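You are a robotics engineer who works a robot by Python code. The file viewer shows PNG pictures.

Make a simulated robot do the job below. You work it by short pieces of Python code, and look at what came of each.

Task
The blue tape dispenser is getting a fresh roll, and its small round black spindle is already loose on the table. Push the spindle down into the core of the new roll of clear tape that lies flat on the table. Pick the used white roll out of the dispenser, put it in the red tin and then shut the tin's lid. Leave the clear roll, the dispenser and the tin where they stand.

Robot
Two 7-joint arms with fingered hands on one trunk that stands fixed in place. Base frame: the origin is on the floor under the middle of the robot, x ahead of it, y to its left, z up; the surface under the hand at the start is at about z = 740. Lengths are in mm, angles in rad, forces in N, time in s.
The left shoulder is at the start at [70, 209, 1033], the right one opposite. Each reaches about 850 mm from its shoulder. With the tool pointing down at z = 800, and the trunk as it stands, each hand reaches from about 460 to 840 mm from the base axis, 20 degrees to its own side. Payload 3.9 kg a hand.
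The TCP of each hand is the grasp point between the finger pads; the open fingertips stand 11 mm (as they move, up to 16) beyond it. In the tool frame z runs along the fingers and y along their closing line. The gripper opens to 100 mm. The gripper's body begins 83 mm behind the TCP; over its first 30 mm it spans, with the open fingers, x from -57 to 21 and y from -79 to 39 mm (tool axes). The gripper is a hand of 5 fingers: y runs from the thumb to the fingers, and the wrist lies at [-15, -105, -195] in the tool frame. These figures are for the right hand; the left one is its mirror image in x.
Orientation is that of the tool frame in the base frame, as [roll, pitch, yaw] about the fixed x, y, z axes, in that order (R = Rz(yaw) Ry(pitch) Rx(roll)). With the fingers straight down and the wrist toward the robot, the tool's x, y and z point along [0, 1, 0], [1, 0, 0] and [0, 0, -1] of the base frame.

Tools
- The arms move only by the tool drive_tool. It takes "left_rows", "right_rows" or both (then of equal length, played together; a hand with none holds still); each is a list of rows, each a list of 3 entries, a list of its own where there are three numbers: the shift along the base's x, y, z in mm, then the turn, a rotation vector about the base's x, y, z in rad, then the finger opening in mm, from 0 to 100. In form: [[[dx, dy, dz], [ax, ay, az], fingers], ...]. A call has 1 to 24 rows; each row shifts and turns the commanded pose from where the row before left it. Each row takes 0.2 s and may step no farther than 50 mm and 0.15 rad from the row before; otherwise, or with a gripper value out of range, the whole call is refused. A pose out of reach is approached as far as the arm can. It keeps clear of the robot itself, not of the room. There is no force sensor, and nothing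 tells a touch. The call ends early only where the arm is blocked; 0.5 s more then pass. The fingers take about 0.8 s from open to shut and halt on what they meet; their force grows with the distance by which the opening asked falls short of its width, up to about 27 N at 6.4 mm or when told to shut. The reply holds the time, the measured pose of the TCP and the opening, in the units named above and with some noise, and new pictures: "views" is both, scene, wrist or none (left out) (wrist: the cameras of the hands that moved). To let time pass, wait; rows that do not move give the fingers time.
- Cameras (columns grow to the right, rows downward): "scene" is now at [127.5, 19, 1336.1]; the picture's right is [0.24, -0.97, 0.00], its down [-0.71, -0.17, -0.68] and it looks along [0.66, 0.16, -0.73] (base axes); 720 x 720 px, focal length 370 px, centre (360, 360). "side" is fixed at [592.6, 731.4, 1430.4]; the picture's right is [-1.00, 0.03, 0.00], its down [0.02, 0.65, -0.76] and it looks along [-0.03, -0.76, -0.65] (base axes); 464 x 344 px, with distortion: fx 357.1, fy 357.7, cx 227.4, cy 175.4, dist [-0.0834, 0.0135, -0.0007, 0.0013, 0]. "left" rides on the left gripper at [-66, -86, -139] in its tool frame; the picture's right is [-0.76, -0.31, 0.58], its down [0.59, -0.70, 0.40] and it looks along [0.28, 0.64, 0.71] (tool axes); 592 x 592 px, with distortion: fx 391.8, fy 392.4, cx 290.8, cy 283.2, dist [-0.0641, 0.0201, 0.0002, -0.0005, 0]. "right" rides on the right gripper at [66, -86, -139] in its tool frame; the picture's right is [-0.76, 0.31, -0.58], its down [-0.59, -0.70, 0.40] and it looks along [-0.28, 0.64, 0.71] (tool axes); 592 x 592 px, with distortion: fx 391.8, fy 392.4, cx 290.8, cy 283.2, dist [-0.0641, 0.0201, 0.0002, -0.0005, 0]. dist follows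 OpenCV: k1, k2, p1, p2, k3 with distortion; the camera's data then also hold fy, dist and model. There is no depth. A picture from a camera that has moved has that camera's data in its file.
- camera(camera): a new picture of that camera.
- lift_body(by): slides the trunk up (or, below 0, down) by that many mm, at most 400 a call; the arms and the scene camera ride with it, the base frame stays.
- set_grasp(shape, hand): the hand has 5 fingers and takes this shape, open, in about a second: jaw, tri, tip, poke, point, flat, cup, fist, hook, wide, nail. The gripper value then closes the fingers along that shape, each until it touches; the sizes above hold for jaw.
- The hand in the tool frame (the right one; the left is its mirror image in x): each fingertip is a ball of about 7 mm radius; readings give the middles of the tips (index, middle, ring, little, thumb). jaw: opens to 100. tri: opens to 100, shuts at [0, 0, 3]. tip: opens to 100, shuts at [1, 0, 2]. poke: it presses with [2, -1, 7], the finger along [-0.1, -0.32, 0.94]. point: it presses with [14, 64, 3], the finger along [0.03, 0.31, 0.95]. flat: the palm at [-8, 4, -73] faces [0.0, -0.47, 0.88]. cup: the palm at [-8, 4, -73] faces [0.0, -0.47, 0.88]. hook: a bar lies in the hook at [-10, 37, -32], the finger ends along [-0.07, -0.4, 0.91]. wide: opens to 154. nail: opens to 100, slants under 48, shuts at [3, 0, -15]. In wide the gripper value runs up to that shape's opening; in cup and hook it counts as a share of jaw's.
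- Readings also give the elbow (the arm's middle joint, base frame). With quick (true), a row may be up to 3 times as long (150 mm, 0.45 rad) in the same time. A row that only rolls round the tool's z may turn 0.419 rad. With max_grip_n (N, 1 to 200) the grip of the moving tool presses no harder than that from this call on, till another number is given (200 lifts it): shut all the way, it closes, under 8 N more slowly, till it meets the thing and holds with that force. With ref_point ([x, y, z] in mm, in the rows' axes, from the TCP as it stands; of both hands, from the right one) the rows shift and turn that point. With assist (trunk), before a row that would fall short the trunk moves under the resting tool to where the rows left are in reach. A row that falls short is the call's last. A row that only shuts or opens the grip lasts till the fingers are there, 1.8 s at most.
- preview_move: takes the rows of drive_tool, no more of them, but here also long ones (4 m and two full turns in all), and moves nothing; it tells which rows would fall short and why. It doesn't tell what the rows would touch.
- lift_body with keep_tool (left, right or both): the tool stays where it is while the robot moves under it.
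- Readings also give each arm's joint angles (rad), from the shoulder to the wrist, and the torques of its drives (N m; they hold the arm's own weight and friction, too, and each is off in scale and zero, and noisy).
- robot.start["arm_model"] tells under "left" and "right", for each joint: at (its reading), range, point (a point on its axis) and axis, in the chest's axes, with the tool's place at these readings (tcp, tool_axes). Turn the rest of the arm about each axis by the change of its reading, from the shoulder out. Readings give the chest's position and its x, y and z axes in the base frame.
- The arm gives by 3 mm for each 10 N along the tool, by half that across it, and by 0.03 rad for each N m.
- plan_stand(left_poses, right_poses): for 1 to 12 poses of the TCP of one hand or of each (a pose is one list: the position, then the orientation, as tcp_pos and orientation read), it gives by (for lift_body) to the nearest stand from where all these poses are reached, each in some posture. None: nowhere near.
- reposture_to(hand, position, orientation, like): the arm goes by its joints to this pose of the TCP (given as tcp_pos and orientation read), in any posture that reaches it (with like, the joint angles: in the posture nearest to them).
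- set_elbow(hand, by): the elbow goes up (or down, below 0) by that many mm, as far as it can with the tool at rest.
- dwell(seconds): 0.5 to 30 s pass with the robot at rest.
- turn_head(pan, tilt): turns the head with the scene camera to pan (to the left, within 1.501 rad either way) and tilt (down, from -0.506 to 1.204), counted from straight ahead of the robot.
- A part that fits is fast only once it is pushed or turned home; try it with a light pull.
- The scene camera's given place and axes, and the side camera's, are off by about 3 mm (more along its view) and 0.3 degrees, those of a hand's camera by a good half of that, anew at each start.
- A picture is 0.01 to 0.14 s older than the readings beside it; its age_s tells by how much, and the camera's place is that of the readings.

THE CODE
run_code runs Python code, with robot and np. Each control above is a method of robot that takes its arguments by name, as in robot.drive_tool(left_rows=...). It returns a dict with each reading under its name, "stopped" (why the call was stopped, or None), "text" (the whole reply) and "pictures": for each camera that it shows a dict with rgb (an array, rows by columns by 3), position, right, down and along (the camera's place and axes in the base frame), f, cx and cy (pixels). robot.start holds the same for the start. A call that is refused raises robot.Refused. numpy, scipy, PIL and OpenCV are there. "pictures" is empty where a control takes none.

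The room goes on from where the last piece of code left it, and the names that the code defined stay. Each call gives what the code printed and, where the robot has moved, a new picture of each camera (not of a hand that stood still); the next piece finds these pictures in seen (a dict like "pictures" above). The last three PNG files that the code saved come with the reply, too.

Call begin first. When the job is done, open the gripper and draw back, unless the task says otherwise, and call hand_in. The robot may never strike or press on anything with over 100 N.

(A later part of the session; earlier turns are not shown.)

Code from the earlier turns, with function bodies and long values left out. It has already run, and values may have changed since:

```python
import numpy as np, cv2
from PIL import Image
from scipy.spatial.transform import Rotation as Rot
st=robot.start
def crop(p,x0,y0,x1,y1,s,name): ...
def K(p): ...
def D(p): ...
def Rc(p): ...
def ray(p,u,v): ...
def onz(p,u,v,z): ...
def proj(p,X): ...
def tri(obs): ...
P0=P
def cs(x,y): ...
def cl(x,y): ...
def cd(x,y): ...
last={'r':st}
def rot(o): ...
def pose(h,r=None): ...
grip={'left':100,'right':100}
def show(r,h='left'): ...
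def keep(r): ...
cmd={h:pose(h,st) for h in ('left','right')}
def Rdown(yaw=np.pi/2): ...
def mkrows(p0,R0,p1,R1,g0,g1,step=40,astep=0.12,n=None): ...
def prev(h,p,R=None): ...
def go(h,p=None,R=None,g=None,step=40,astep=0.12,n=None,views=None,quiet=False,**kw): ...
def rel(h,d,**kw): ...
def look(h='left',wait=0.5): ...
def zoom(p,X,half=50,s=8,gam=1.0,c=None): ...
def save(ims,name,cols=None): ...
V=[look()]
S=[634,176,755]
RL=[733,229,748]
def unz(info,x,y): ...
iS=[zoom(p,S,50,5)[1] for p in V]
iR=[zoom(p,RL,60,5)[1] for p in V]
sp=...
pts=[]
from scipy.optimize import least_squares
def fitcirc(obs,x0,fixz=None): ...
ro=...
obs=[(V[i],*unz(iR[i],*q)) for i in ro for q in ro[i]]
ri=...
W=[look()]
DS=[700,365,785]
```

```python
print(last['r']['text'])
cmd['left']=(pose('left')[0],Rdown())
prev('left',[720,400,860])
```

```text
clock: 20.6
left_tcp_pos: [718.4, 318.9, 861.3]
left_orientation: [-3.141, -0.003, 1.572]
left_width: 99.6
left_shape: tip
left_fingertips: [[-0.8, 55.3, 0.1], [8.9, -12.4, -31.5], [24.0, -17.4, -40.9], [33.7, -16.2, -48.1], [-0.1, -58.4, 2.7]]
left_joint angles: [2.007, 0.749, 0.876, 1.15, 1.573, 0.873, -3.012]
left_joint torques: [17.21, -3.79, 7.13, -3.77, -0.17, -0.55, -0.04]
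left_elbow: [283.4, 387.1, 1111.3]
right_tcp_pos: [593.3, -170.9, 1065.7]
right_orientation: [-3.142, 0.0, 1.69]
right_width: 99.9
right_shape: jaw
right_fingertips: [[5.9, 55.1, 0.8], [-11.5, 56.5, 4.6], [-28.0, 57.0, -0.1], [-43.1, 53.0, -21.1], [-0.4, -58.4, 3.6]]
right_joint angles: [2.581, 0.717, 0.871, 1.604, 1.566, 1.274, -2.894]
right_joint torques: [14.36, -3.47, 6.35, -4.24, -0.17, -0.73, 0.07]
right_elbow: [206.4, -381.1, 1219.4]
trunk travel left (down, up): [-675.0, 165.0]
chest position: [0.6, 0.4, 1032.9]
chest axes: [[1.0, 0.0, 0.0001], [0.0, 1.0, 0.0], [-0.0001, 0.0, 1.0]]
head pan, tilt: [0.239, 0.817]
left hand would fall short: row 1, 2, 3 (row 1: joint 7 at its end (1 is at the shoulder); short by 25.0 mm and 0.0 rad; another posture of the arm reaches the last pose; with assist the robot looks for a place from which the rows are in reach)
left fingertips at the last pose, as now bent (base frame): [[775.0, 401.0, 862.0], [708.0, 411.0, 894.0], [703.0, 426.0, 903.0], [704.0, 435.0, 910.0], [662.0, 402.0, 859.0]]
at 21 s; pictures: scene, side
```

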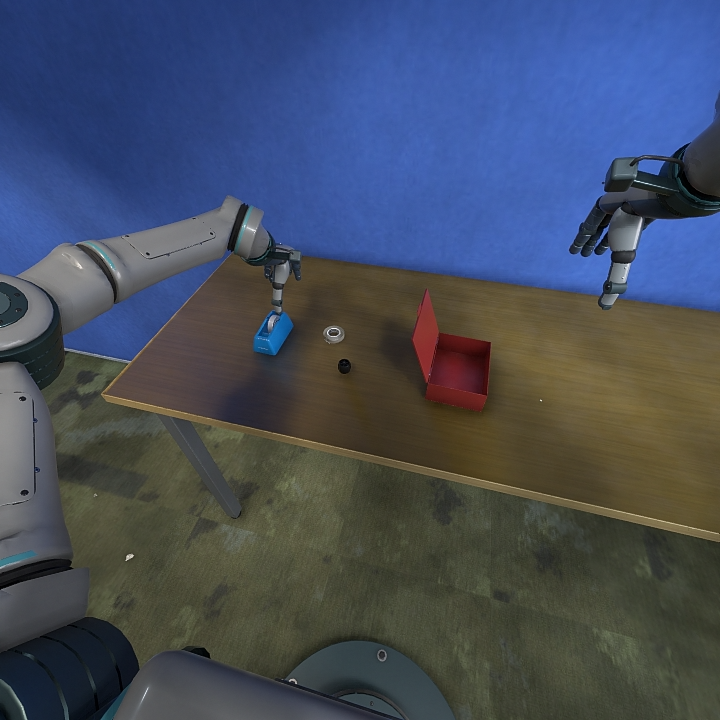

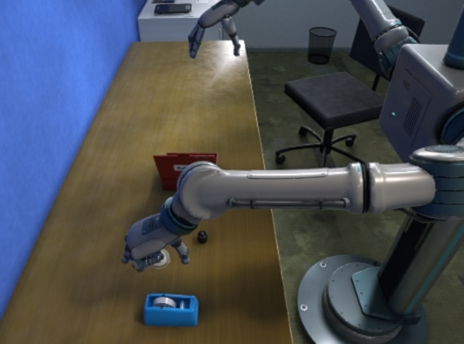

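```python
AM=st['arm_model']
def fk(h,q,chest=(0,0,1034)):
    m=AM[h]; R=np.eye(3);t=np.zeros(3); pts=[]
    for i in range(7):
        a=np.array(m['axis'][i]);a/=np.linalg.norm(a);p=np.array(m['point'][i])
        pts.append(R@p+t+chest)
        Ri=Rot.from_rotvec(a*(q[i]-m['at'][i])).as_matrix()
        t=R@(p-Ri@p)+t; R=R@Ri
    return R@np.array(m['tcp'])+t+chest, R@np.array(m['tool_axes']).T, pts
r=last['r'];print(fk('left',r['left_joint angles'],r['chest position'])[:2])
rng=np.random.default_rng(0)
def ik(h,p,R,q0,chest=(0,0,1034),wm=0.3):
    lo,hi=np.array(AM[h]['range']).T; Rm=R.as_matrix()
    def res(q):
        x,M,_=fk(h,q,np.array(chest)); 
        return np.r_[(x-p),300*Rot.from_matrix(M@Rm.T).as_rotvec(),wm*((q-(lo+hi)/2)/((hi-lo)/2))**3]
    s=least_squares(res,np.clip(q0,lo+1e-3,hi-1e-3),bounds=(lo,hi),max_nfev=80)
    return s.x,np.linalg.norm(s.fun[:6]),min((s.x-lo).min(),(hi-s.x).min())
def iks(h,p,R,n=25,chest=(0,0,1034)):
    lo,hi=np.array(AM[h]['range']).T; out=[]
    for i in range(n):
        q,e,m=ik(h,np.array(p,float),R,rng.uniform(lo,hi),chest,wm=3)
        if e<2 and not any(np.abs(q-o[0]).max()<0.25 for o in out): out.append((q,e,m))
    for q,e,m in out: print(q,round(m,2),'elbow',fk(h,q,np.array(chest))[2][3].round())
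    return out
o=iks('left',[704,364,790],Rdown())
```

```text
(array([718.59, 320.77, 861.4 ]), array([[-0.,  1.,  0.],
       [ 1.,  0.,  0.],
       [ 0.,  0., -1.]]))
[ 1.86  0.85  0.92  1.15 -1.2  -0.74  0.48] 1.11 elbow [ 274.  410. 1075.]
[ 0.94 -0.01 -2.57  1.15 -2.81 -1.67 -0.02] 0.0 elbow [318. 221. 884.]
[2.11 0.56 0.26 1.15 2.46 0.45 2.98] 0.02 elbow [ 297.  356. 1137.]
[1.11 0.86 2.2  1.15 0.73 1.23 3.  ] 0.0 elbow [263. 411. 958.]
[-1.15  2.38 -2.5   1.15 -0.99 -0.61  0.39] 0.0 elbow [ 282.  394. 1102.]
[ 1.78 -0.23 -1.06  1.15 -1.63  1.01  1.77] 0.17 elbow [ 353.  167. 1080.]
[ 2.06  0.66  0.44  1.15 -0.75 -0.52  0.25] 0.9 elbow [ 290.  376. 1122.]
at 21 s; pictures: none, as the robot has not moved
```

```python
qf=np.array([1.86,0.85,0.92,1.15,-1.2,-0.74,0.48])
for p in [[629,176,765],[730,229,770],[704,364,790],[730,435,850],[670,-60,830],[600,300,1000]]:
    q,e,m=ik('left',np.array(p,float),Rdown(),qf,wm=3);print(p,q,round(e,1),round(m,2))
print('wall',onz(P0['scene'],430,272,740),onz(P0['scene'],300,255,740),'front',onz(P0['scene'],400,462,740))
def go(h,p=None,R=None,g=None,step=40,astep=0.12,n=None,views=None,quiet=False,check=True,**kw):
    p0,R0=cmd[h]; p=p0 if p is None else np.array(p,float); R=R0 if R is None else R
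    g=grip[h] if g is None else g
    rows=mkrows(p0,R0,p,R,grip[h],g,step,astep,n)
    for i in range(0,len(rows),24):
        a={h+'_rows':rows[i:i+24]}
        if check:
            t=robot.preview_move(**a)['text']
            if 'every row is in reach' not in t: raise RuntimeError(t)
        if views and i+24>=len(rows): a['views']=views
        r=keep(robot.drive_tool(**a,**kw))
        for row in rows[i:i+24]:
            cmd[h]=(cmd[h][0]+row[0],Rot.from_rotvec(row[1])*cmd[h][1]); grip[h]=row[2]
        if r['stopped'] or np.linalg.norm(pose(h)[0]-cmd[h][0])>10:
            cmd[h]=pose(h,r); raise RuntimeError('STOPPED/SHORT '+str(r['stopped'])+r['text'])
    if not quiet: show(r,h)
    return r
r=go('left',[620,280,1000])
```

```text
[629, 176, 765] [ 1.87  0.79  0.98  1.69 -1.79 -0.95  1.42] 0.0 0.82
[730, 229, 770] [ 1.86  0.54  0.8   1.13 -1.29 -0.68  0.84] 0.0 0.94
[704, 364, 790] [ 1.86  0.85  0.92  1.15 -1.2  -0.74  0.48] 0.0 1.11
[730, 435, 850] [ 1.84  0.75  0.94  0.73 -0.77 -0.92  0.09] 0.0 0.7
[670, -60, 830] [ 1.78  0.11  1.22  1.16 -1.51 -1.24  1.54] 0.0 0.51
[600, 300, 1000] [ 2.09  1.13  1.38  1.66 -1.22 -1.51  0.99] 0.0 0.85
wall [1051.18   40.2   740.  ] [1048.71  430.17  740.  ] front [449.21  25.45 740.  ]
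t 22.0 stop None pos [620.0, 283.3, 1000.8] ori [3.138, -0.002, 1.574] w 99.6 elbow [202.2, 422.1, 1173.6]
at 22 s; pictures: scene, left, side
```

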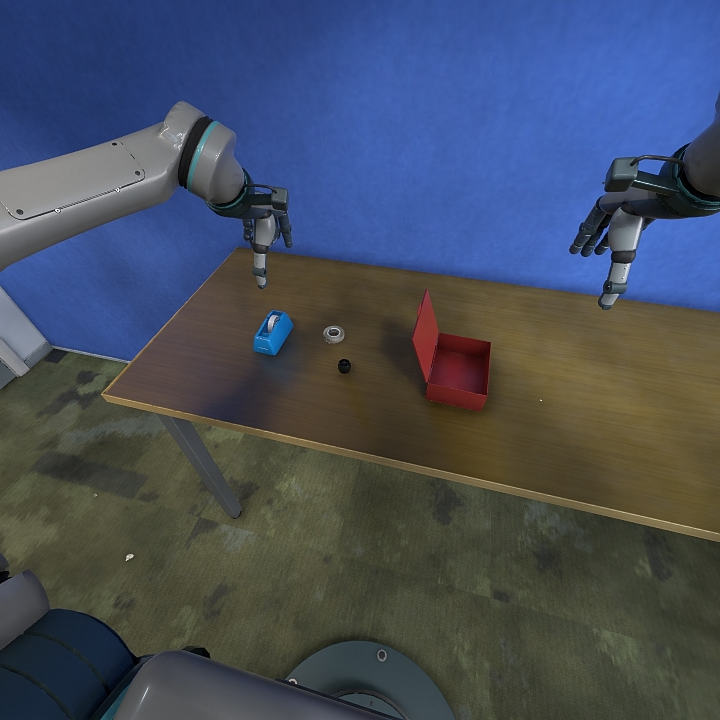

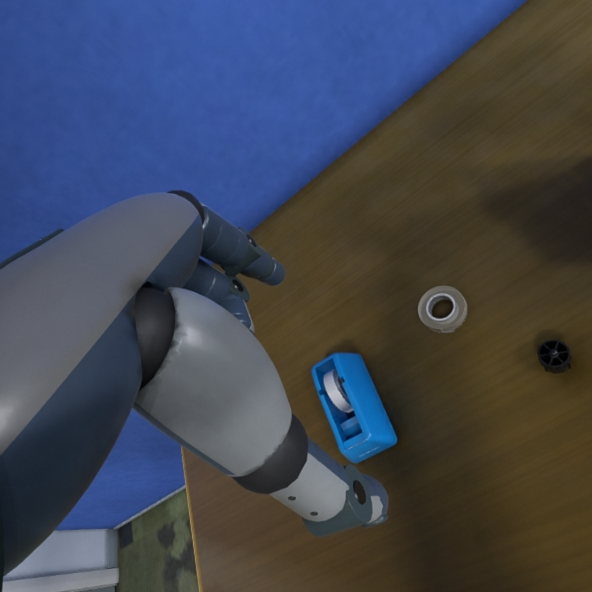

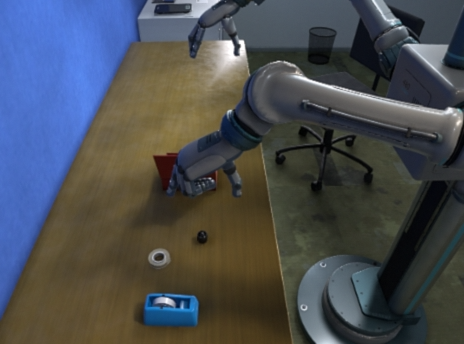

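```python
X0=[seen['left']]
r=keep(robot.reposture_to(hand='left',position=[600,320,1020],orientation=[np.pi,0,np.pi/2],like=[2.09,1.13,1.38,1.66,-1.22,-1.51,0.99]))
print(r['text'])
cmd['left']=(np.array([600,320,1020.]),Rdown())
X0.append(look())
```

```text
clock: 26.5
left_tcp_pos: [600.0, 321.7, 1020.6]
left_orientation: [3.141, 0.005, 1.573]
left_width: 99.6
left_shape: tip
left_fingertips: [[-0.8, 55.3, 0.1], [8.9, -12.4, -31.5], [24.0, -17.4, -40.9], [33.7, -16.2, -48.1], [-0.1, -58.4, 2.7]]
left_joint angles: [2.162, 1.134, 1.33, 1.6, -1.155, -1.524, 0.923]
left_joint torques: [12.79, -6.65, 8.2, -1.96, -0.26, 0.35, -0.08]
left_elbow: [198.7, 458.1, 1111.1]
right_tcp_pos: [593.4, -170.8, 1065.5]
right_orientation: [-3.142, 0.0, 1.69]
right_width: 99.9
right_shape: jaw
right_fingertips: [[5.9, 55.1, 0.8], [-11.5, 56.5, 4.6], [-28.0, 57.0, -0.1], [-43.1, 53.0, -21.1], [-0.4, -58.4, 3.6]]
right_joint angles: [2.581, 0.717, 0.871, 1.606, 1.566, 1.271, -2.89]
right_joint torques: [14.82, -3.48, 6.36, -4.39, -0.17, -0.67, 0.01]
right_elbow: [208.7, -380.1, 1223.5]
trunk travel left (down, up): [-675.0, 165.0]
chest position: [0.0, 0.3, 1033.9]
chest axes: [[1.0, 0.0, -0.0001], [0.0, 1.0, -0.0001], [0.0001, 0.0001, 1.0]]
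head pan, tilt: [0.239, 0.817]
at 27 s; pictures: scene, left, side
```

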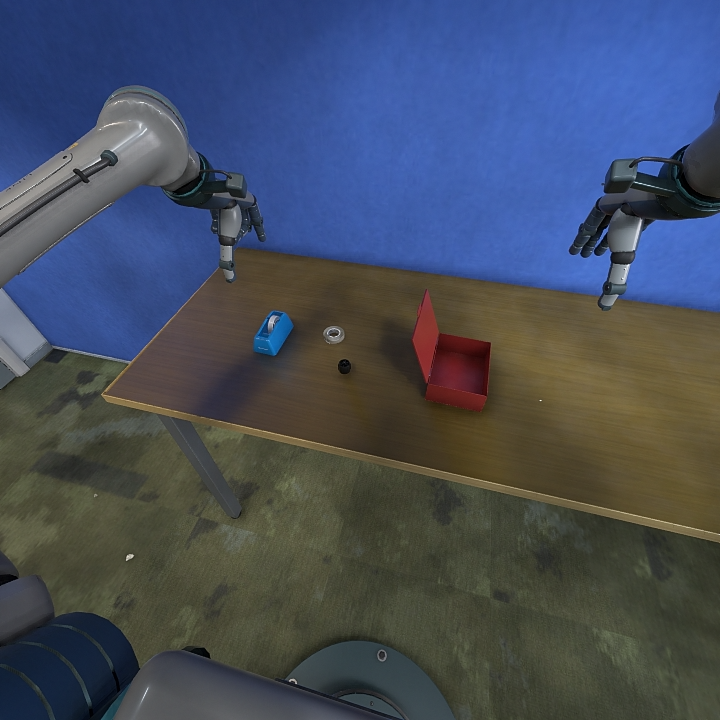

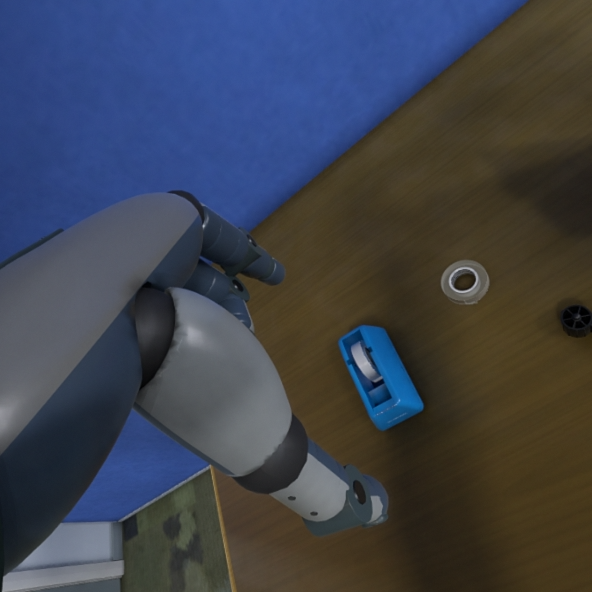

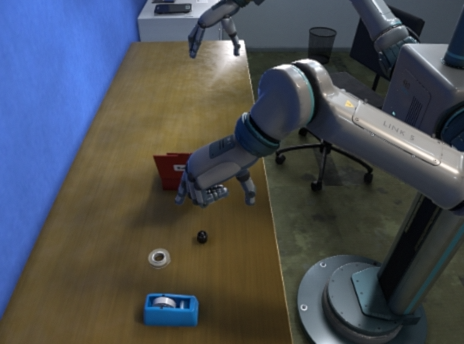

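```python
go('left',[710,400,850]); W=[look()]
go('left',[640,385,840]); W.append(look())
go('left',[715,432,835]); W.append(look())
go('left',[630,432,820]); W.append(look())
save([zoom(p,DS,120,3)[0] for p in W],'a.png',2)
```

```text
t 28.8 stop None pos [709.1, 398.7, 851.5] ori [-3.138, 0.005, 1.569] w 99.6 elbow [265.8, 420.2, 1060.2]
t 30.1 stop None pos [638.8, 385.6, 841.3] ori [3.138, 0.004, 1.572] w 99.6 elbow [202.3, 463.9, 1059.3]
t 31.6 stop None pos [715.4, 431.3, 834.5] ori [-3.139, 0.007, 1.57] w 99.6 elbow [275.3, 412.6, 1057.8]
t 33.3 stop None pos [630.1, 430.6, 818.9] ori [3.141, 0.0, 1.57] w 99.6 elbow [188.5, 470.2, 1053.9]
at 34 s; pictures: scene, left, side, a.png
```

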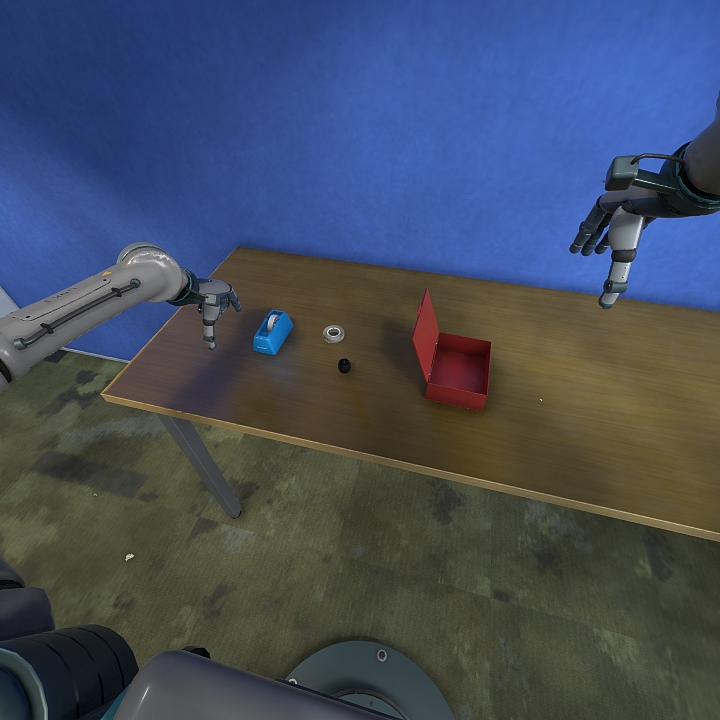

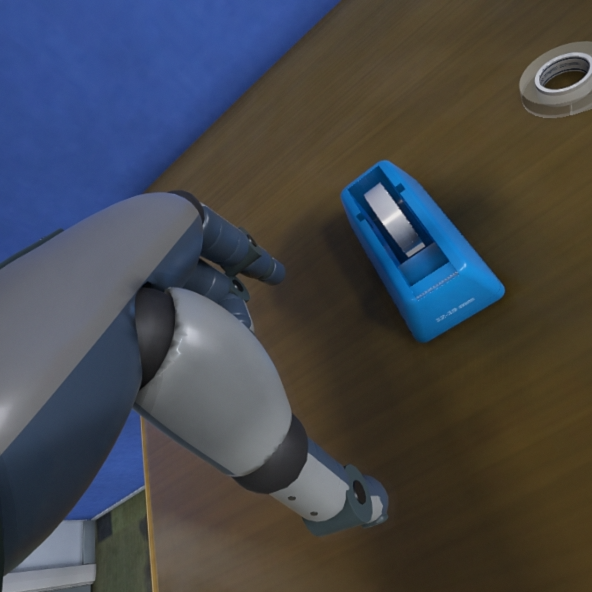

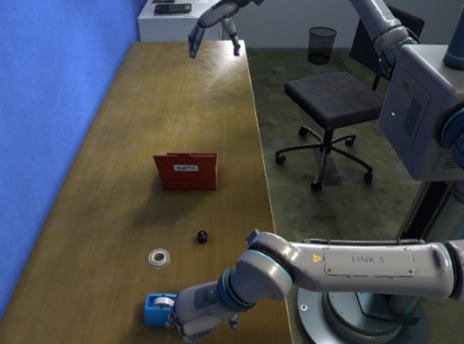

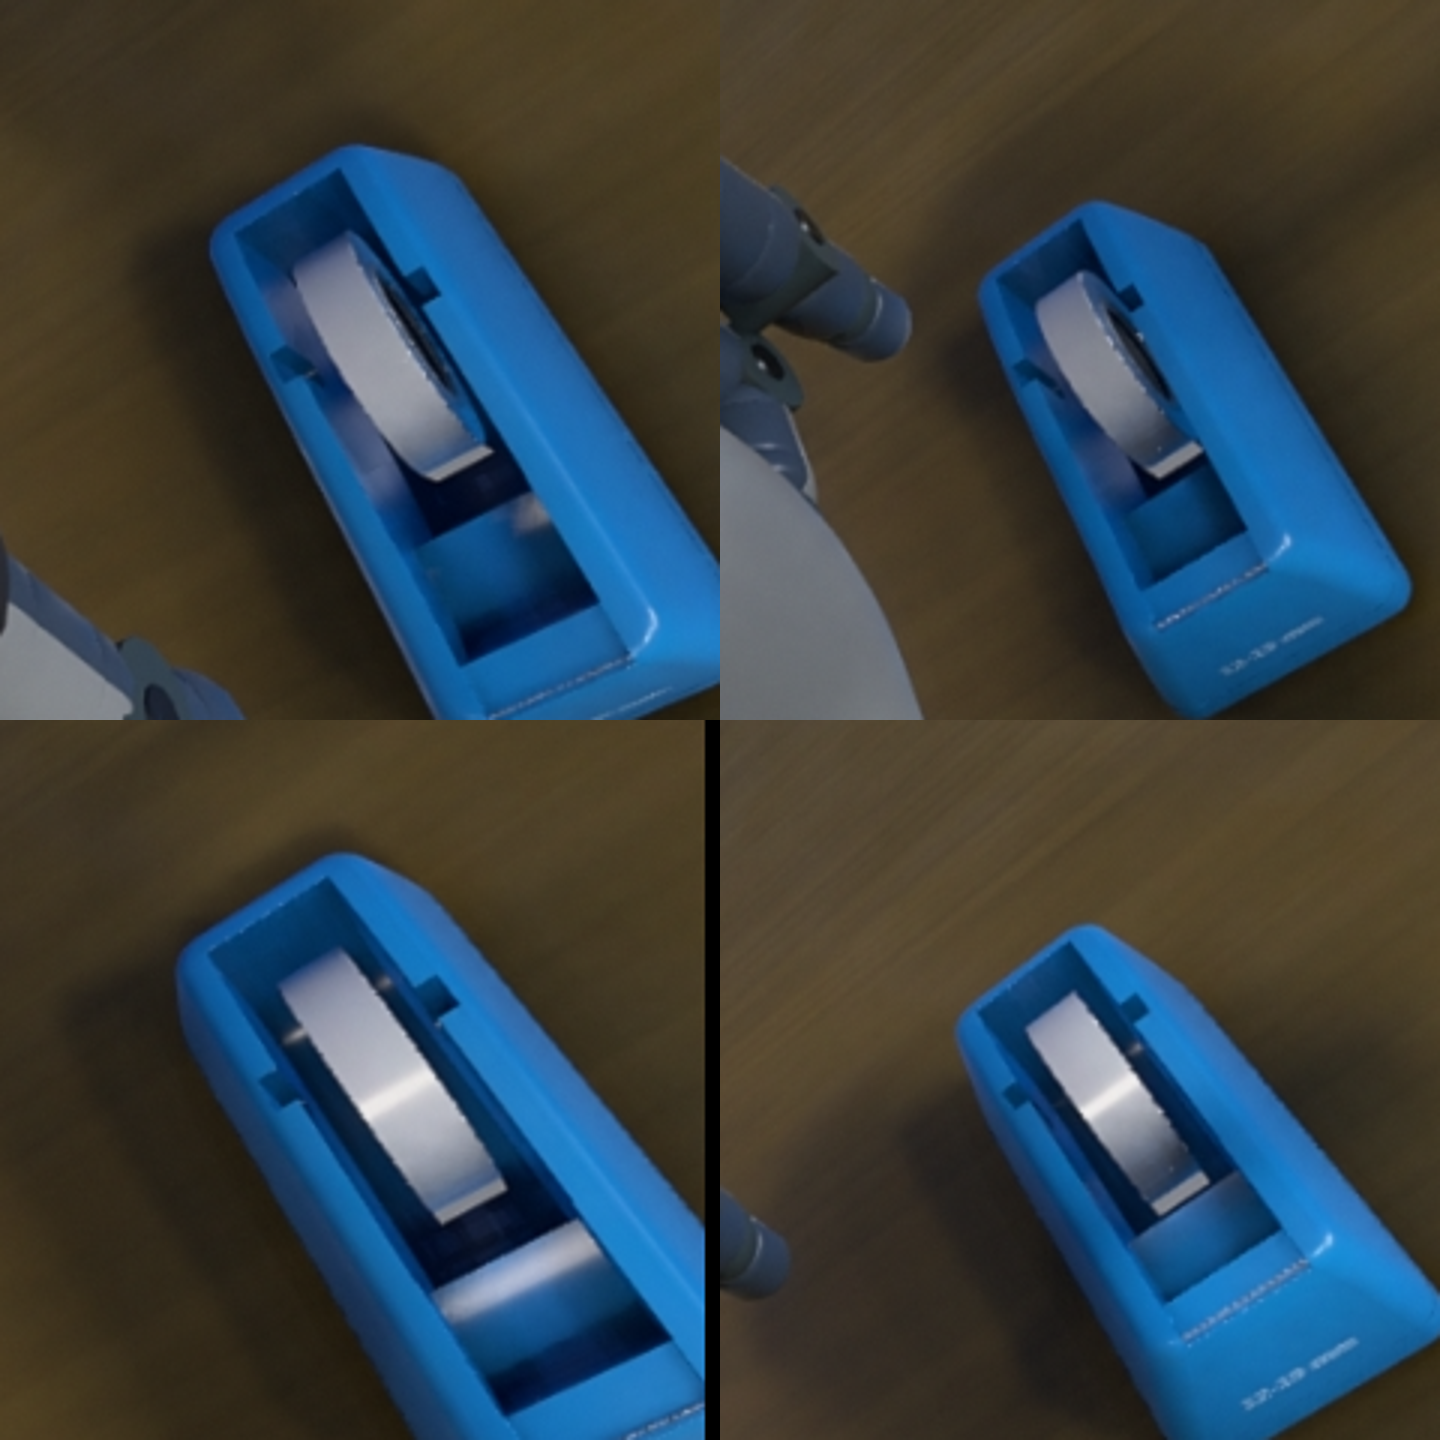

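```python
iW=[zoom(p,DS,120,3)[1] for p in W]
def w(i,x,y): return (W[i],*unz(iW[i],x-720*(i%2),y-720*(i//2)))
F={'pocket far L':[w(0,235,234),w(1,1000,276),w(2,208,956),w(3,978,1015)],
'pocket far R':[w(0,339,168),w(1,1081,219),w(2,328,878),w(3,1072,941)],
'notch R outer far':[w(0,424,266),w(1,1133,284),w(2,439,976),w(3,1137,993)],
'notch R outer near':[w(0,441,293),w(1,1145,303),w(2,460,1003),w(3,1150,1011)],
'notch L outer far':[w(0,270,357),w(1,1011,369),w(2,259,1080),w(3,1004,1093)],
'notch L outer near':[w(0,284,384),w(1,1020,388),w(2,277,1109),w(3,1015,1110)],
'ledge L':[w(0,460,667),w(1,1145,587),w(2,505,1416),w(3,1168,1303)],
'ledge R':[w(0,598,604),w(1,1247,531),w(2,673,1341),w(3,1280,1235)],
'cutter L':[w(1,1156,628),w(3,1182,1340)],
'cutter R':[w(0,636,658),w(1,1270,566),w(3,1309,1264)],
'tab L':[w(0,438,481),w(1,1159,479),w(2,444,1223),w(3,1159,1217)],
'tab R':[w(0,494,453),w(1,1203,452),w(2,507,1188),w(3,1209,1185)],
}
for k,o in F.items(): print(k,tri(o))
```

```text
pocket far L (array([734.8, 373. , 783.4]), [0.3, 0.4, 0.4, 0.2])
pocket far R (array([733.1, 349.2, 784.5]), [0.6, 0.7, 0.3, 0.4])
notch R outer far (array([706.3, 346.6, 788.1]), [0.6, 0.6, 0.5, 0.0])
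notch R outer near (array([701.1, 346.9, 787.3]), [0.4, 0.5, 0.5, 0.2])
notch L outer far (array([707.9, 378.1, 787.8]), [0.3, 0.8, 0.5, 0.3])
notch L outer near (array([702.2, 378.3, 787.9]), [0.4, 0.7, 0.4, 0.3])
ledge L (array([651.1, 376.4, 781.5]), [0.9, 0.2, 0.3, 0.6])
ledge R (array([649.9, 354.1, 780.6]), [0.7, 0.4, 1.1, 0.6])
cutter L (array([642.3, 377.3, 783.5]), [0.1, 0.1])
cutter R (array([642. , 354. , 780.4]), [0.1, 0.2, 0.1])
tab L (array([682.6, 368.6, 757.9]), [0.5, 0.5, 0.8, 0.3])
tab R (array([682.2, 357.3, 757.4]), [0.4, 0.7, 0.8, 0.3])
at 34 s; pictures: none, as the robot has not moved
```

```python
go('left',[630,400,870])
U=[]
for p,yaw in [([700,250,830],0),([730,232,790],0),([700,250,830],0.7),([720,265,820],-0.6),([640,215,820],-0.6),([630,185,810],0),([610,200,830],0.7),([570,185,815],0.0)]:
    try:
        go('left',p,Rdown(np.pi/2+yaw)); U.append(look())
    except RuntimeError as e: print(e)
S=[628.5,176,757];RL=[730,229.5,748]
save([zoom(p,S,50,3,0.55)[0] for p in U],'a.png',4)
save([zoom(p,RL,50,3)[0] for p in U],'b.png',4)
```

```text
t 34.6 stop None pos [628.8, 399.6, 869.7] ori [3.141, 0.001, 1.57] w 99.6 elbow [190.8, 469.2, 1067.1]
t 36.1 stop None pos [698.4, 250.8, 831.3] ori [-3.14, 0.001, 1.57] w 99.6 elbow [285.0, 396.6, 1076.1]
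t 37.6 stop None pos [729.9, 232.0, 790.5] ori [-3.14, 0.001, 1.57] w 99.6 elbow [315.1, 359.9, 1052.6]
t 39.8 stop None pos [699.7, 251.1, 829.9] ori [3.138, 0.005, 2.273] w 99.6 elbow [316.6, 346.2, 1107.3]
t 42.8 stop None pos [719.1, 265.1, 819.9] ori [-3.14, 0.002, 0.966] w 99.6 elbow [307.8, 376.0, 1040.5]
t 44.4 stop None pos [639.2, 214.8, 820.0] ori [-3.14, -0.001, 0.97] w 99.6 elbow [256.1, 431.7, 1051.5]
t 46.3 stop None pos [629.8, 185.1, 810.8] ori [3.137, 0.0, 1.568] w 99.6 elbow [270.7, 411.3, 1079.5]
t 48.5 stop None pos [610.3, 200.6, 829.1] ori [3.138, 0.003, 2.267] w 99.6 elbow [288.2, 379.2, 1109.4]
t 50.5 stop None pos [569.3, 183.8, 815.9] ori [3.138, 0.002, 1.567] w 99.6 elbow [238.3, 443.8, 1079.1]
at 51 s; pictures: scene, left, side, a.png, b.png
```

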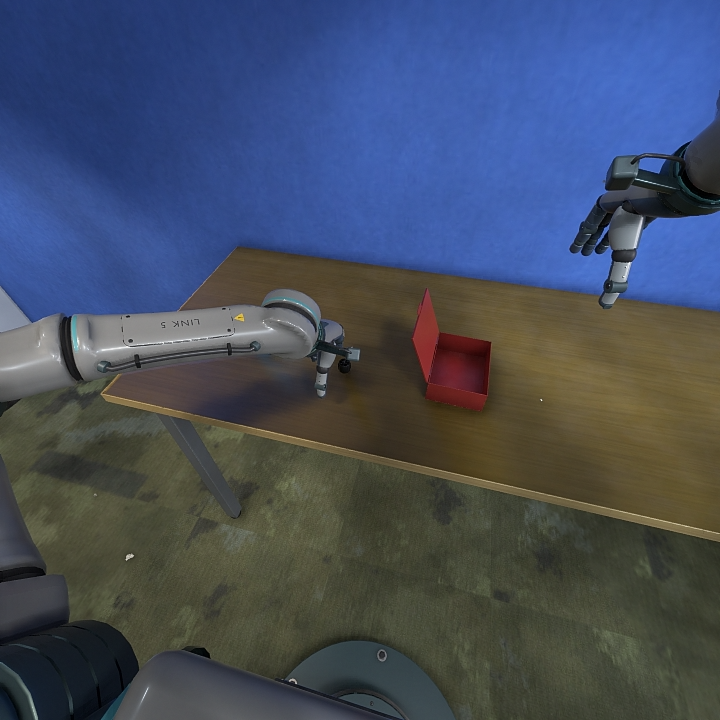

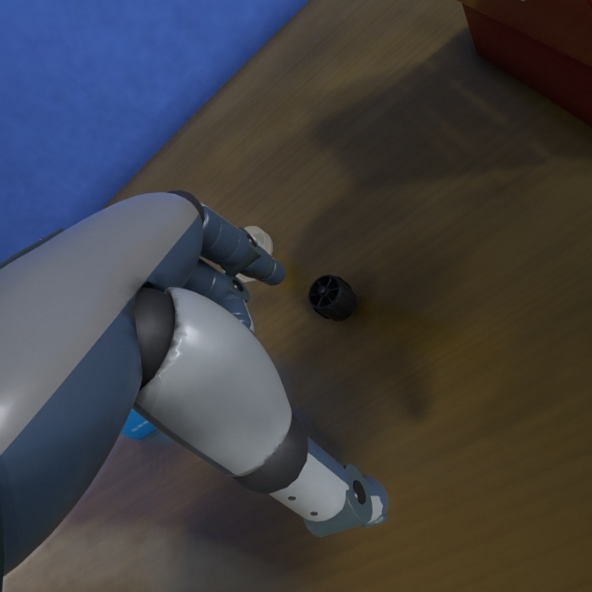

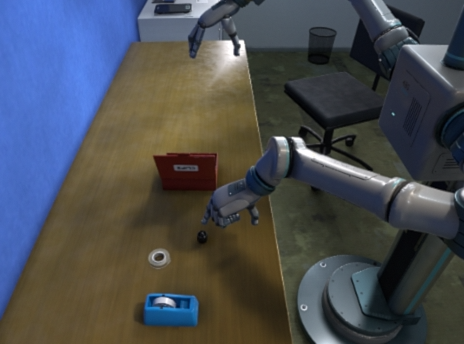

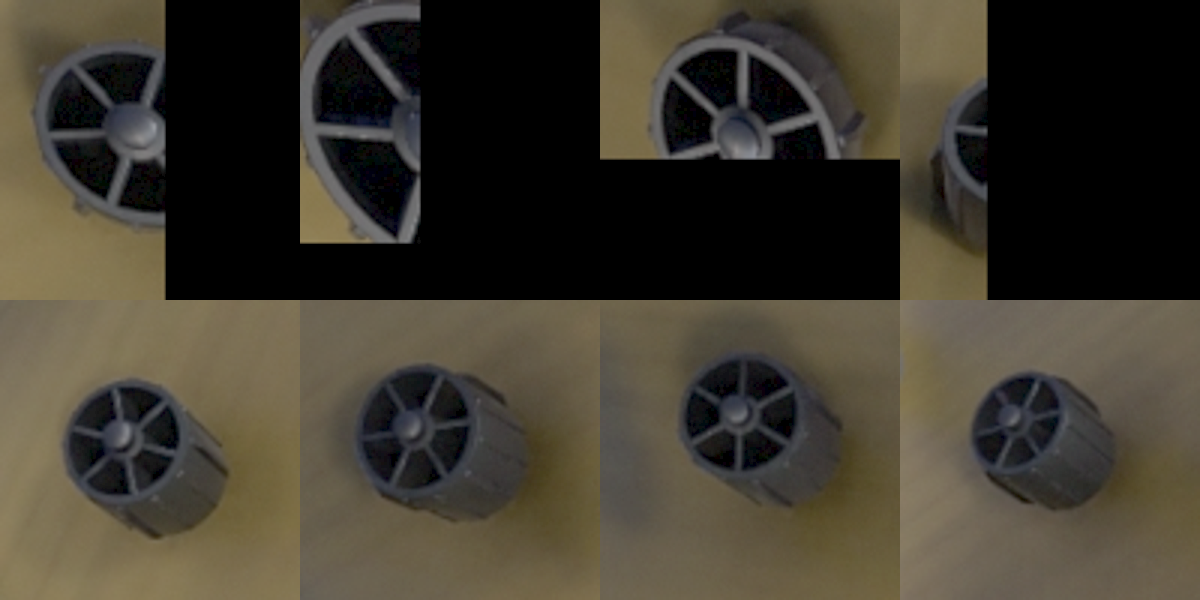

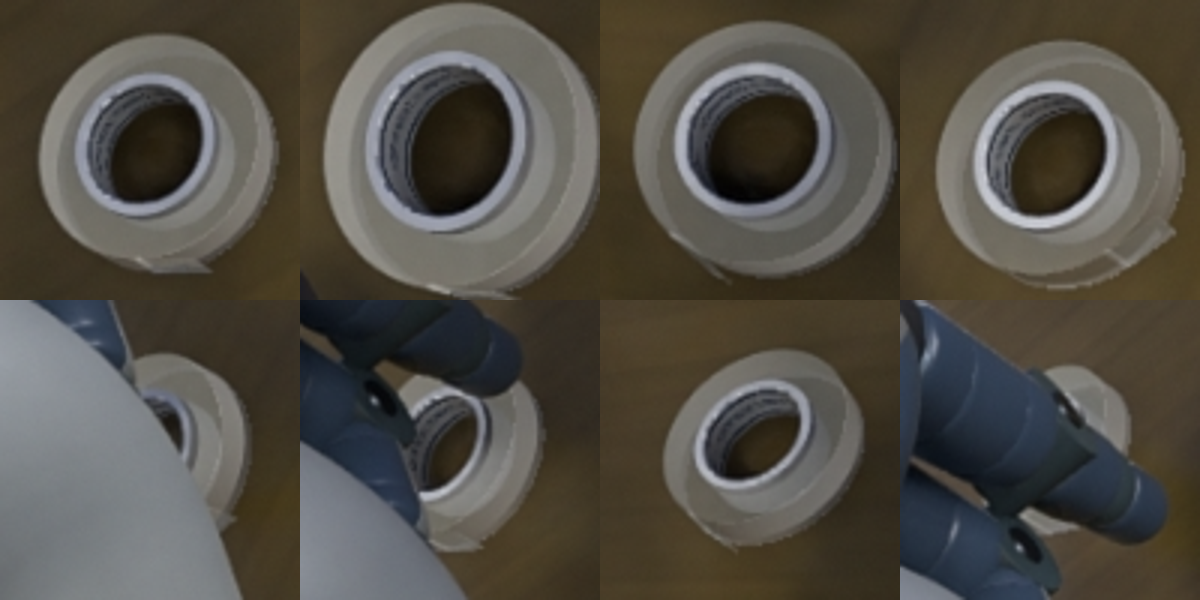

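```python
from scipy.ndimage import map_coordinates, gaussian_filter, gaussian_filter1d
def circ(c,r,n=72,a0=0,a1=2*np.pi):
    a=np.linspace(a0,a1,n,endpoint=False); return np.c_[c[0]+r*np.cos(a),c[1]+r*np.sin(a),np.full(n,c[2])]
def samp(p,X,ch=2):
    uv=proj(p,X); return map_coordinates(p['rgb'][...,ch].astype(float),[uv[:,1],uv[:,0]],order=1)
def ringfit(p,c,r,wd,search=4,n=90):
    # best xy at given z for a bright ring of radius r, half width wd
    best=None;c=np.array(c,float)
    def sc(xy,r):
        cc=[xy[0],xy[1],c[2]]
        a=samp(p,circ(cc,r,n));b=samp(p,circ(cc,r-wd*1.6,n));d=samp(p,circ(cc,r+wd*1.6,n))
        return np.mean(np.clip(a-b,-10,40)+np.clip(a-d,-10,40))
    xy=c[:2].copy()
    for s,k in [(0.8,int(search/0.8)),(0.2,4),(0.05,4)]:
        g=[(sc(xy+[i*s,j*s],r),i,j) for i in range(-k,k+1) for j in range(-k,k+1)]
        b=max(g); xy=xy+[b[1]*s,b[2]*s]
    return np.r_[xy,c[2]],b[0]
def ringobs(views,c,r,wd):
    obs=[]
    for p in views:
        X,s=ringfit(p,c,r,wd); obs.append((p,*proj(p,X)[0])); print(X,round(s,1))
    return obs
oR=ringobs([U[0],U[1],U[2],U[3],U[6]],[730,229.5,752],14.2,1.2); print(tri(oR))
oR2=ringobs([V[0],V[2],V[3]],[730,229.5,752],14.2,1.2); print(tri(oR2),tri(oR+oR2))
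oS=ringobs(U[4:8],[628.5,176,768],11.2,0.8); print(tri(oS))
oS2=ringobs(V[0:3],[628.5,176,768],11.2,0.8); print(tri(oS2),tri(oS+oS2))
```

```text
[730.8  228.85 752.  ] 80.0
[731.  228.9 752. ] 80.0
[732.15 228.7  752.  ] 80.0
[729.8 231.3 752. ] 80.0
[732.8  228.55 752.  ] 80.0
(array([733.1, 230.2, 748.4]), [0.6, 0.3, 0.1, 1.2, 1.8])
[730.6 228.4 752. ] 77.4
[729. 229. 752.] 79.8
[730.9 230.6 752. ] 80.0
(array([731.7, 230. , 749.6]), [1.2, 0.7, 1.1]) (array([732.8, 230.2, 748.4]), [0.6, 0.1, 0.3, 1.0, 2.0, 1.0, 1.0, 1.4])
[629.15 177.45 768.  ] 18.7
[631.1  177.05 768.  ] 15.2
[632.65 175.3  768.  ] 16.1
[632.2  176.75 768.  ] 13.7
(array([632.3, 177. , 765.8]), [1.8, 0.7, 1.2, 1.3])
[630.45 175.65 768.  ] 22.1
[630.3 177.  768. ] 17.0
[628.45 176.4  768.  ] 34.8
(array([628.5, 176.1, 770.4]), [1.1, 0.5, 0.6]) (array([630.7, 176.5, 767.7]), [1.5, 0.7, 2.3, 1.4, 0.8, 0.6, 2.2])
at 51 s; pictures: none, as the robot has not moved
```

```python
def adj(p,m):
    q=dict(p);R=Rc(p);q['position']=np.array(p['position'])+R.T@m[:3]
    R2=Rot.from_rotvec(m[3:6]/1000).as_matrix()@R; q['right'],q['down'],q['along']=R2; return q
def bundle(tracks,sig=(2,2,2,3,3,3)):
    X=np.array([tri(t)[0] for t in tracks])
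    def res(x):
        m=x[:6];o=[m/np.array(sig)]
        for t,Xi in zip(tracks,x[6:].reshape(-1,3)):
            for p,u,v in t: o.append((proj(adj(p,m),Xi)[0]-[u,v])/1.0)
        return np.concatenate(o)
    s=least_squares(res,np.r_[np.zeros(6),X.ravel()]); return s.x[:6],s.x[6:].reshape(-1,3),s.fun[6:].reshape(-1,2)
m,X,e=bundle([oR,oS]); print(m,X,e.T)
m,X,e=bundle([oR+oR2,oS+oS2]); print(m,X,e.T)
```

```text
[-2.39 -0.11  1.95 -0.14  0.86  0.46] [[732.8  231.62 752.3 ]
 [632.26 178.44 769.79]] [[-0.41 -0.39  0.62  0.43  0.22 -1.27  0.93 -1.06  0.79]
 [ 0.47  0.85 -0.89 -0.65  0.03 -0.55 -0.15  0.15  0.71]]
[-2.29 -0.92  2.15  3.14  2.04  1.03] [[733.34 232.2  751.31]
 [631.33 178.36 770.77]] [[-0.59 -0.58  0.7   0.27  0.68 -0.57 -1.23  1.91 -0.07  1.19 -1.54  0.93 -0.25  0.03 -1.13]
 [ 0.89  1.32 -1.16  0.58 -0.05  0.68 -1.36 -0.48 -0.37  1.21  1.74  1.14  1.02 -1.91 -2.28]]
at 51 s; pictures: none, as the robot has not moved
```

```python
m,X,e=bundle([oR,oS]); MNT=m
def tips(h='left',r=None):
    r=r or last['r'];p,R=pose(h,r); return p+R.apply(np.array(r[h+'_fingertips']))
def draw(im,info,p,X,col=(255,0,0),closed=True,dots=False):
    x0,y0,s=info; uv=(proj(p,X)-[x0,y0]+.5)*s-.5
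    if dots:
        for a in uv: cv2.circle(im,(int(round(a[0])),int(round(a[1]))),2,col,-1)
    else: cv2.polylines(im,[np.round(uv*16).astype(np.int32)],closed,col,1,cv2.LINE_AA,4)
def ball(p,c,r=7):
    d=c-p['position'];d/=np.linalg.norm(d);a=np.cross(d,[0.1,0.2,1]);a/=np.linalg.norm(a);b=np.cross(d,a)
    t=np.linspace(0,2*np.pi,40);return c+r*(np.outer(np.cos(t),a)+np.outer(np.sin(t),b))
p=U[-1];pa=adj(p,MNT);T=tips()
ims=[]
for k in (0,4):
    im,inf=zoom(p,T[k],40,6,0.7);draw(im,inf,p,ball(p,T[k]));draw(im,inf,pa,ball(pa,T[k]),(0,255,0));ims.append(im)
for p in (U[5],U[7]):
    pa=adj(p,MNT);im,inf=zoom(p,[632,178,757],40,6,0.55)
    draw(im,inf,pa,circ(X[1],12),(0,255,0));draw(im,inf,pa,circ([*X[1][:2],740],12),(255,0,0));draw(im,inf,pa,circ([*X[1][:2],745],12),(255,255,0));ims.append(im)
for p in (U[1],U[6]):
    pa=adj(p,MNT);im,inf=zoom(p,X[0],40,6,0.7)
    draw(im,inf,pa,circ(X[0],12.8),(0,255,0));draw(im,inf,pa,circ([*X[0][:2],740],12.8),(255,0,0));ims.append(im)
save(ims,'a.png',2)
```

```text
at 51 s; pictures: a.png
```

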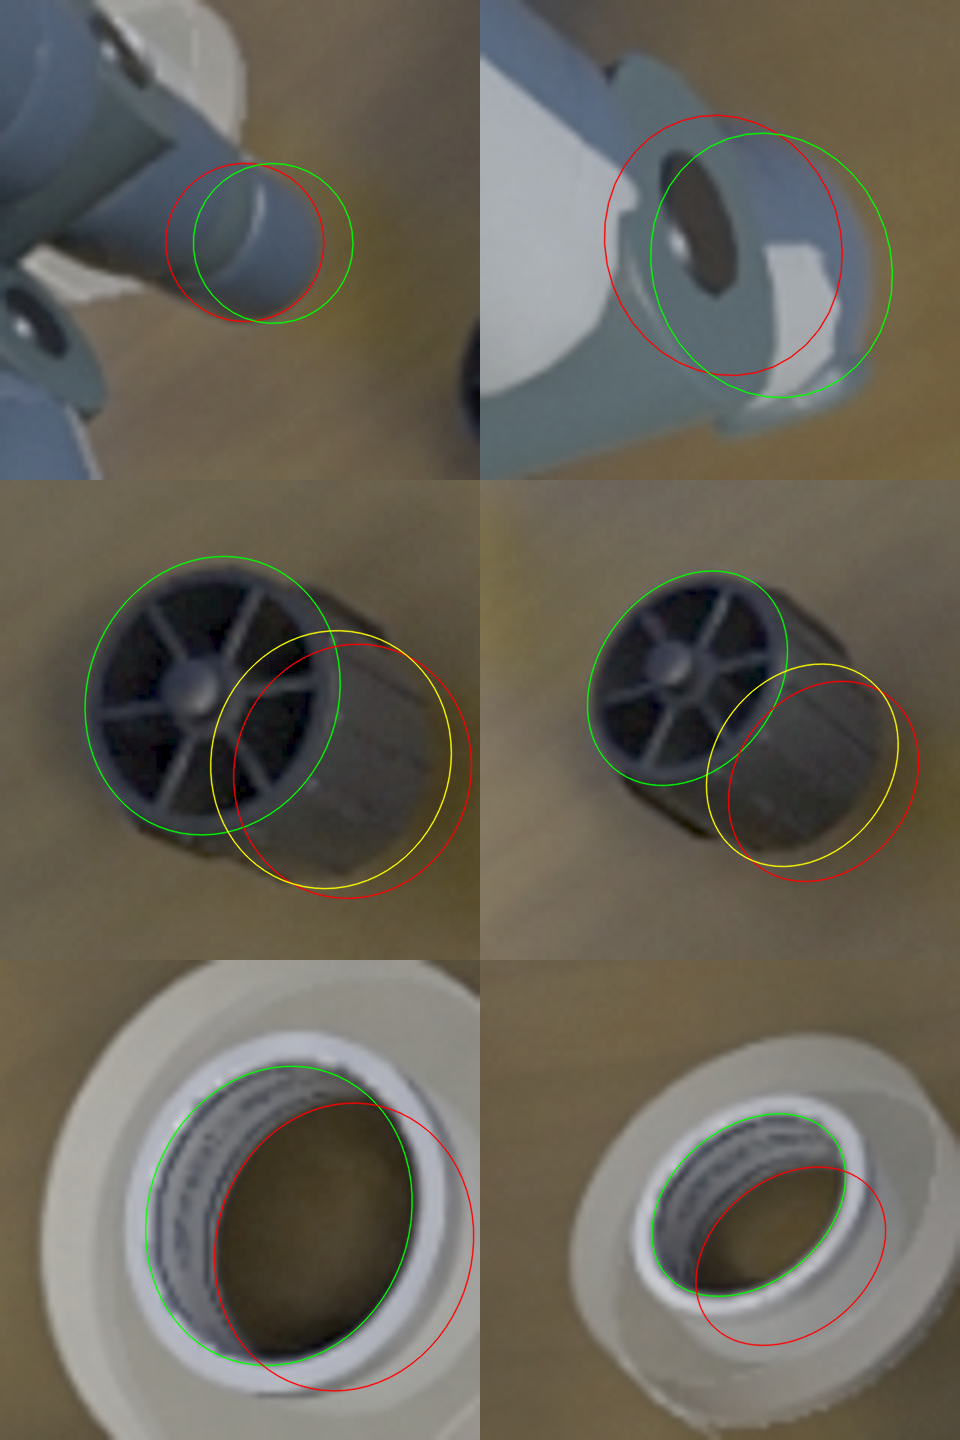

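```python
def look(h='left',wait=0.5):
    r=keep(robot.dwell(seconds=wait))
    p=robot.camera(camera=h)['pictures'][h]; p['rd']={k:v for k,v in r.items() if k not in('pictures','text')}; return p
r=keep(robot.set_grasp(shape='tri',hand='left')); grip['left']=100
L=[]
go('left',[600,165,800],g=60); L.append(look())
go('left',[660,200,800]); L.append(look())
go('left',[631,177,830]); L.append(look())
go('left',[631,177,795]); L.append(look())
print(last['r']['left_fingertips'])
o=ringobs(L,[631,177,767],11.0,0.7); print(tri(o))
save([zoom(p,[631,177,760],50,5,0.55)[0] for p in L],'a.png',2)
```

```text
t 52.8 stop None pos [598.6, 165.8, 799.9] ori [-3.142, 0.002, 1.569] w 66.1 elbow [267.4, 415.4, 1075.9]
t 54.3 stop None pos [659.8, 198.4, 799.9] ori [-3.137, 0.003, 1.567] w 58.9 elbow [282.7, 397.1, 1075.2]
t 55.7 stop None pos [630.9, 178.5, 828.7] ori [3.141, 0.002, 1.569] w 58.9 elbow [272.5, 408.2, 1089.3]
t 56.8 stop None pos [632.1, 177.4, 794.1] ori [-3.139, 0.002, 1.567] w 58.9 elbow [278.3, 408.6, 1074.4]
[[-8.4, 37.6, 4.3], [8.9, 37.1, 4.3], [24.0, -15.5, -40.5], [33.9, -14.7, -48.9], [0.1, -37.4, 2.7]]
[631.8 176.8 767. ] 8.5
[630.75 175.45 767.  ] 20.4
[630.55 176.95 767.  ] 14.9
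[630.95 175.75 767.  ] 9.5
(array([629.3, 175. , 770.5]), [0.2, 0.5, 0.8, 0.6])
at 57 s; pictures: scene, left, side, a.png
```

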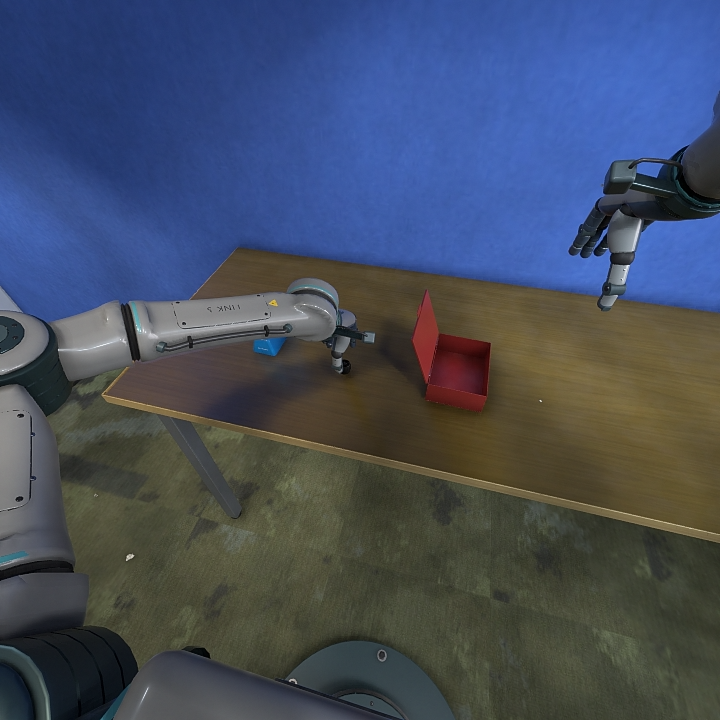

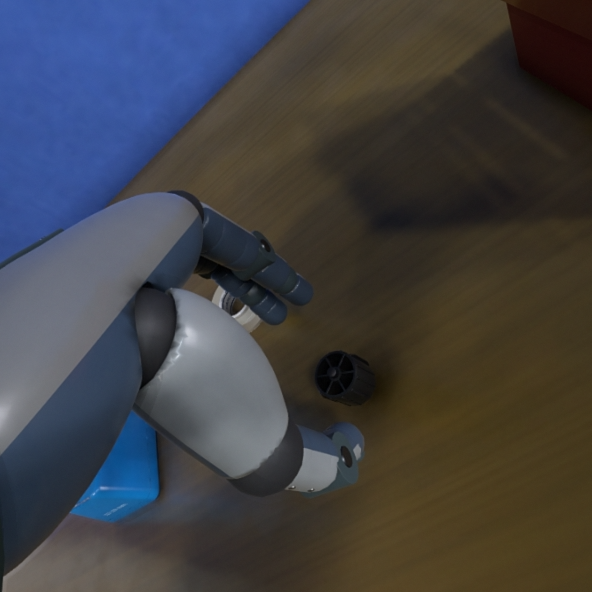

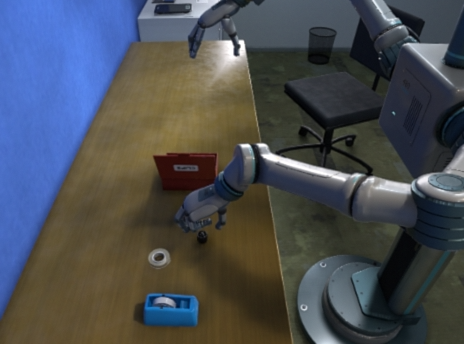

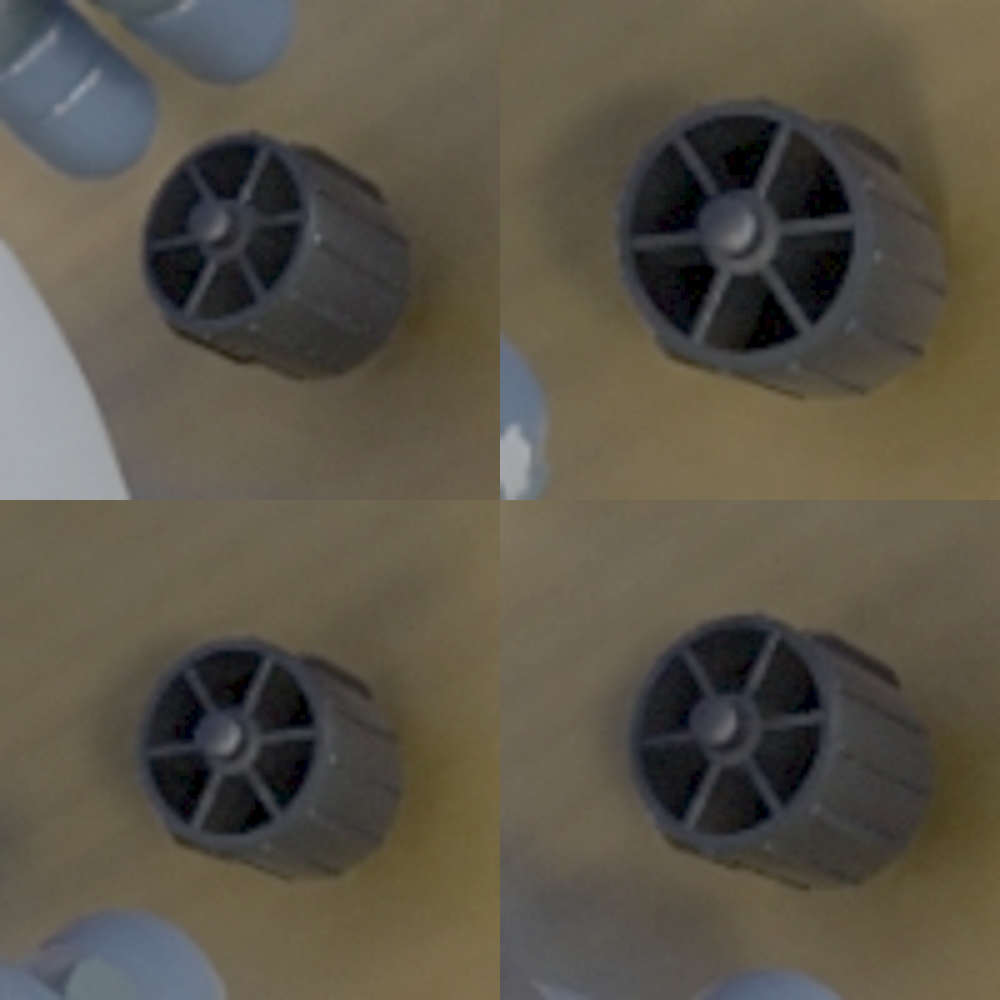

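```python
def settle(h,target,tol=0.35,it=3,Rt=None):
    # nudge the command until the measured TCP is at the target
    for i in range(it):
        keep(robot.dwell(seconds=0.5))
        e=np.array(target)-pose(h)[0]
        if np.abs(e).max()<tol: break
        go(h,cmd[h][0]+e,quiet=True,check=False)
    show(last['r'],h)
go('left',[629,175.5,780],g=46,step=10)
go('left',[629,175.5,765.5],step=5)
settle('left',[629,175.5,765.5])
p=look();L.append(p)
print(last['r']['left_fingertips'])
for z in (765,768,771): print(ringfit(p,[630,175.5,z],11.0,0.7))
im,inf=zoom(p,[630,176,760],90,5,0.55)
for t in tips()[[0,1,4]]: draw(im,inf,p,ball(p,t))
save([im],'a.png')
```

```text
t 58.1 stop None pos [630.1, 176.0, 780.3] ori [-3.141, 0.002, 1.567] w 49.7 elbow [280.5, 403.8, 1068.4]
t 59.1 stop None pos [628.6, 176.0, 765.1] ori [-3.141, 0.002, 1.567] w 45.7 elbow [284.4, 403.6, 1066.9]
t 61.9 stop None pos [629.8, 176.1, 764.9] ori [-3.141, 0.0, 1.567] w 45.9 elbow [283.6, 400.1, 1067.5]
[[-8.0, 30.3, 4.3], [9.5, 31.0, 3.5], [24.0, -15.5, -40.5], [33.3, -15.2, -49.2], [-0.5, -31.1, 3.1]]
(array([631.35, 176.3 , 765.  ]), np.float64(5.810880535667814))
(array([630.8, 175.9, 768. ]), np.float64(7.395795148693522))
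(array([628.8 , 174.35, 771.  ]), np.float64(11.337884875965512))
at 62 s; pictures: scene, left, side, a.png
```

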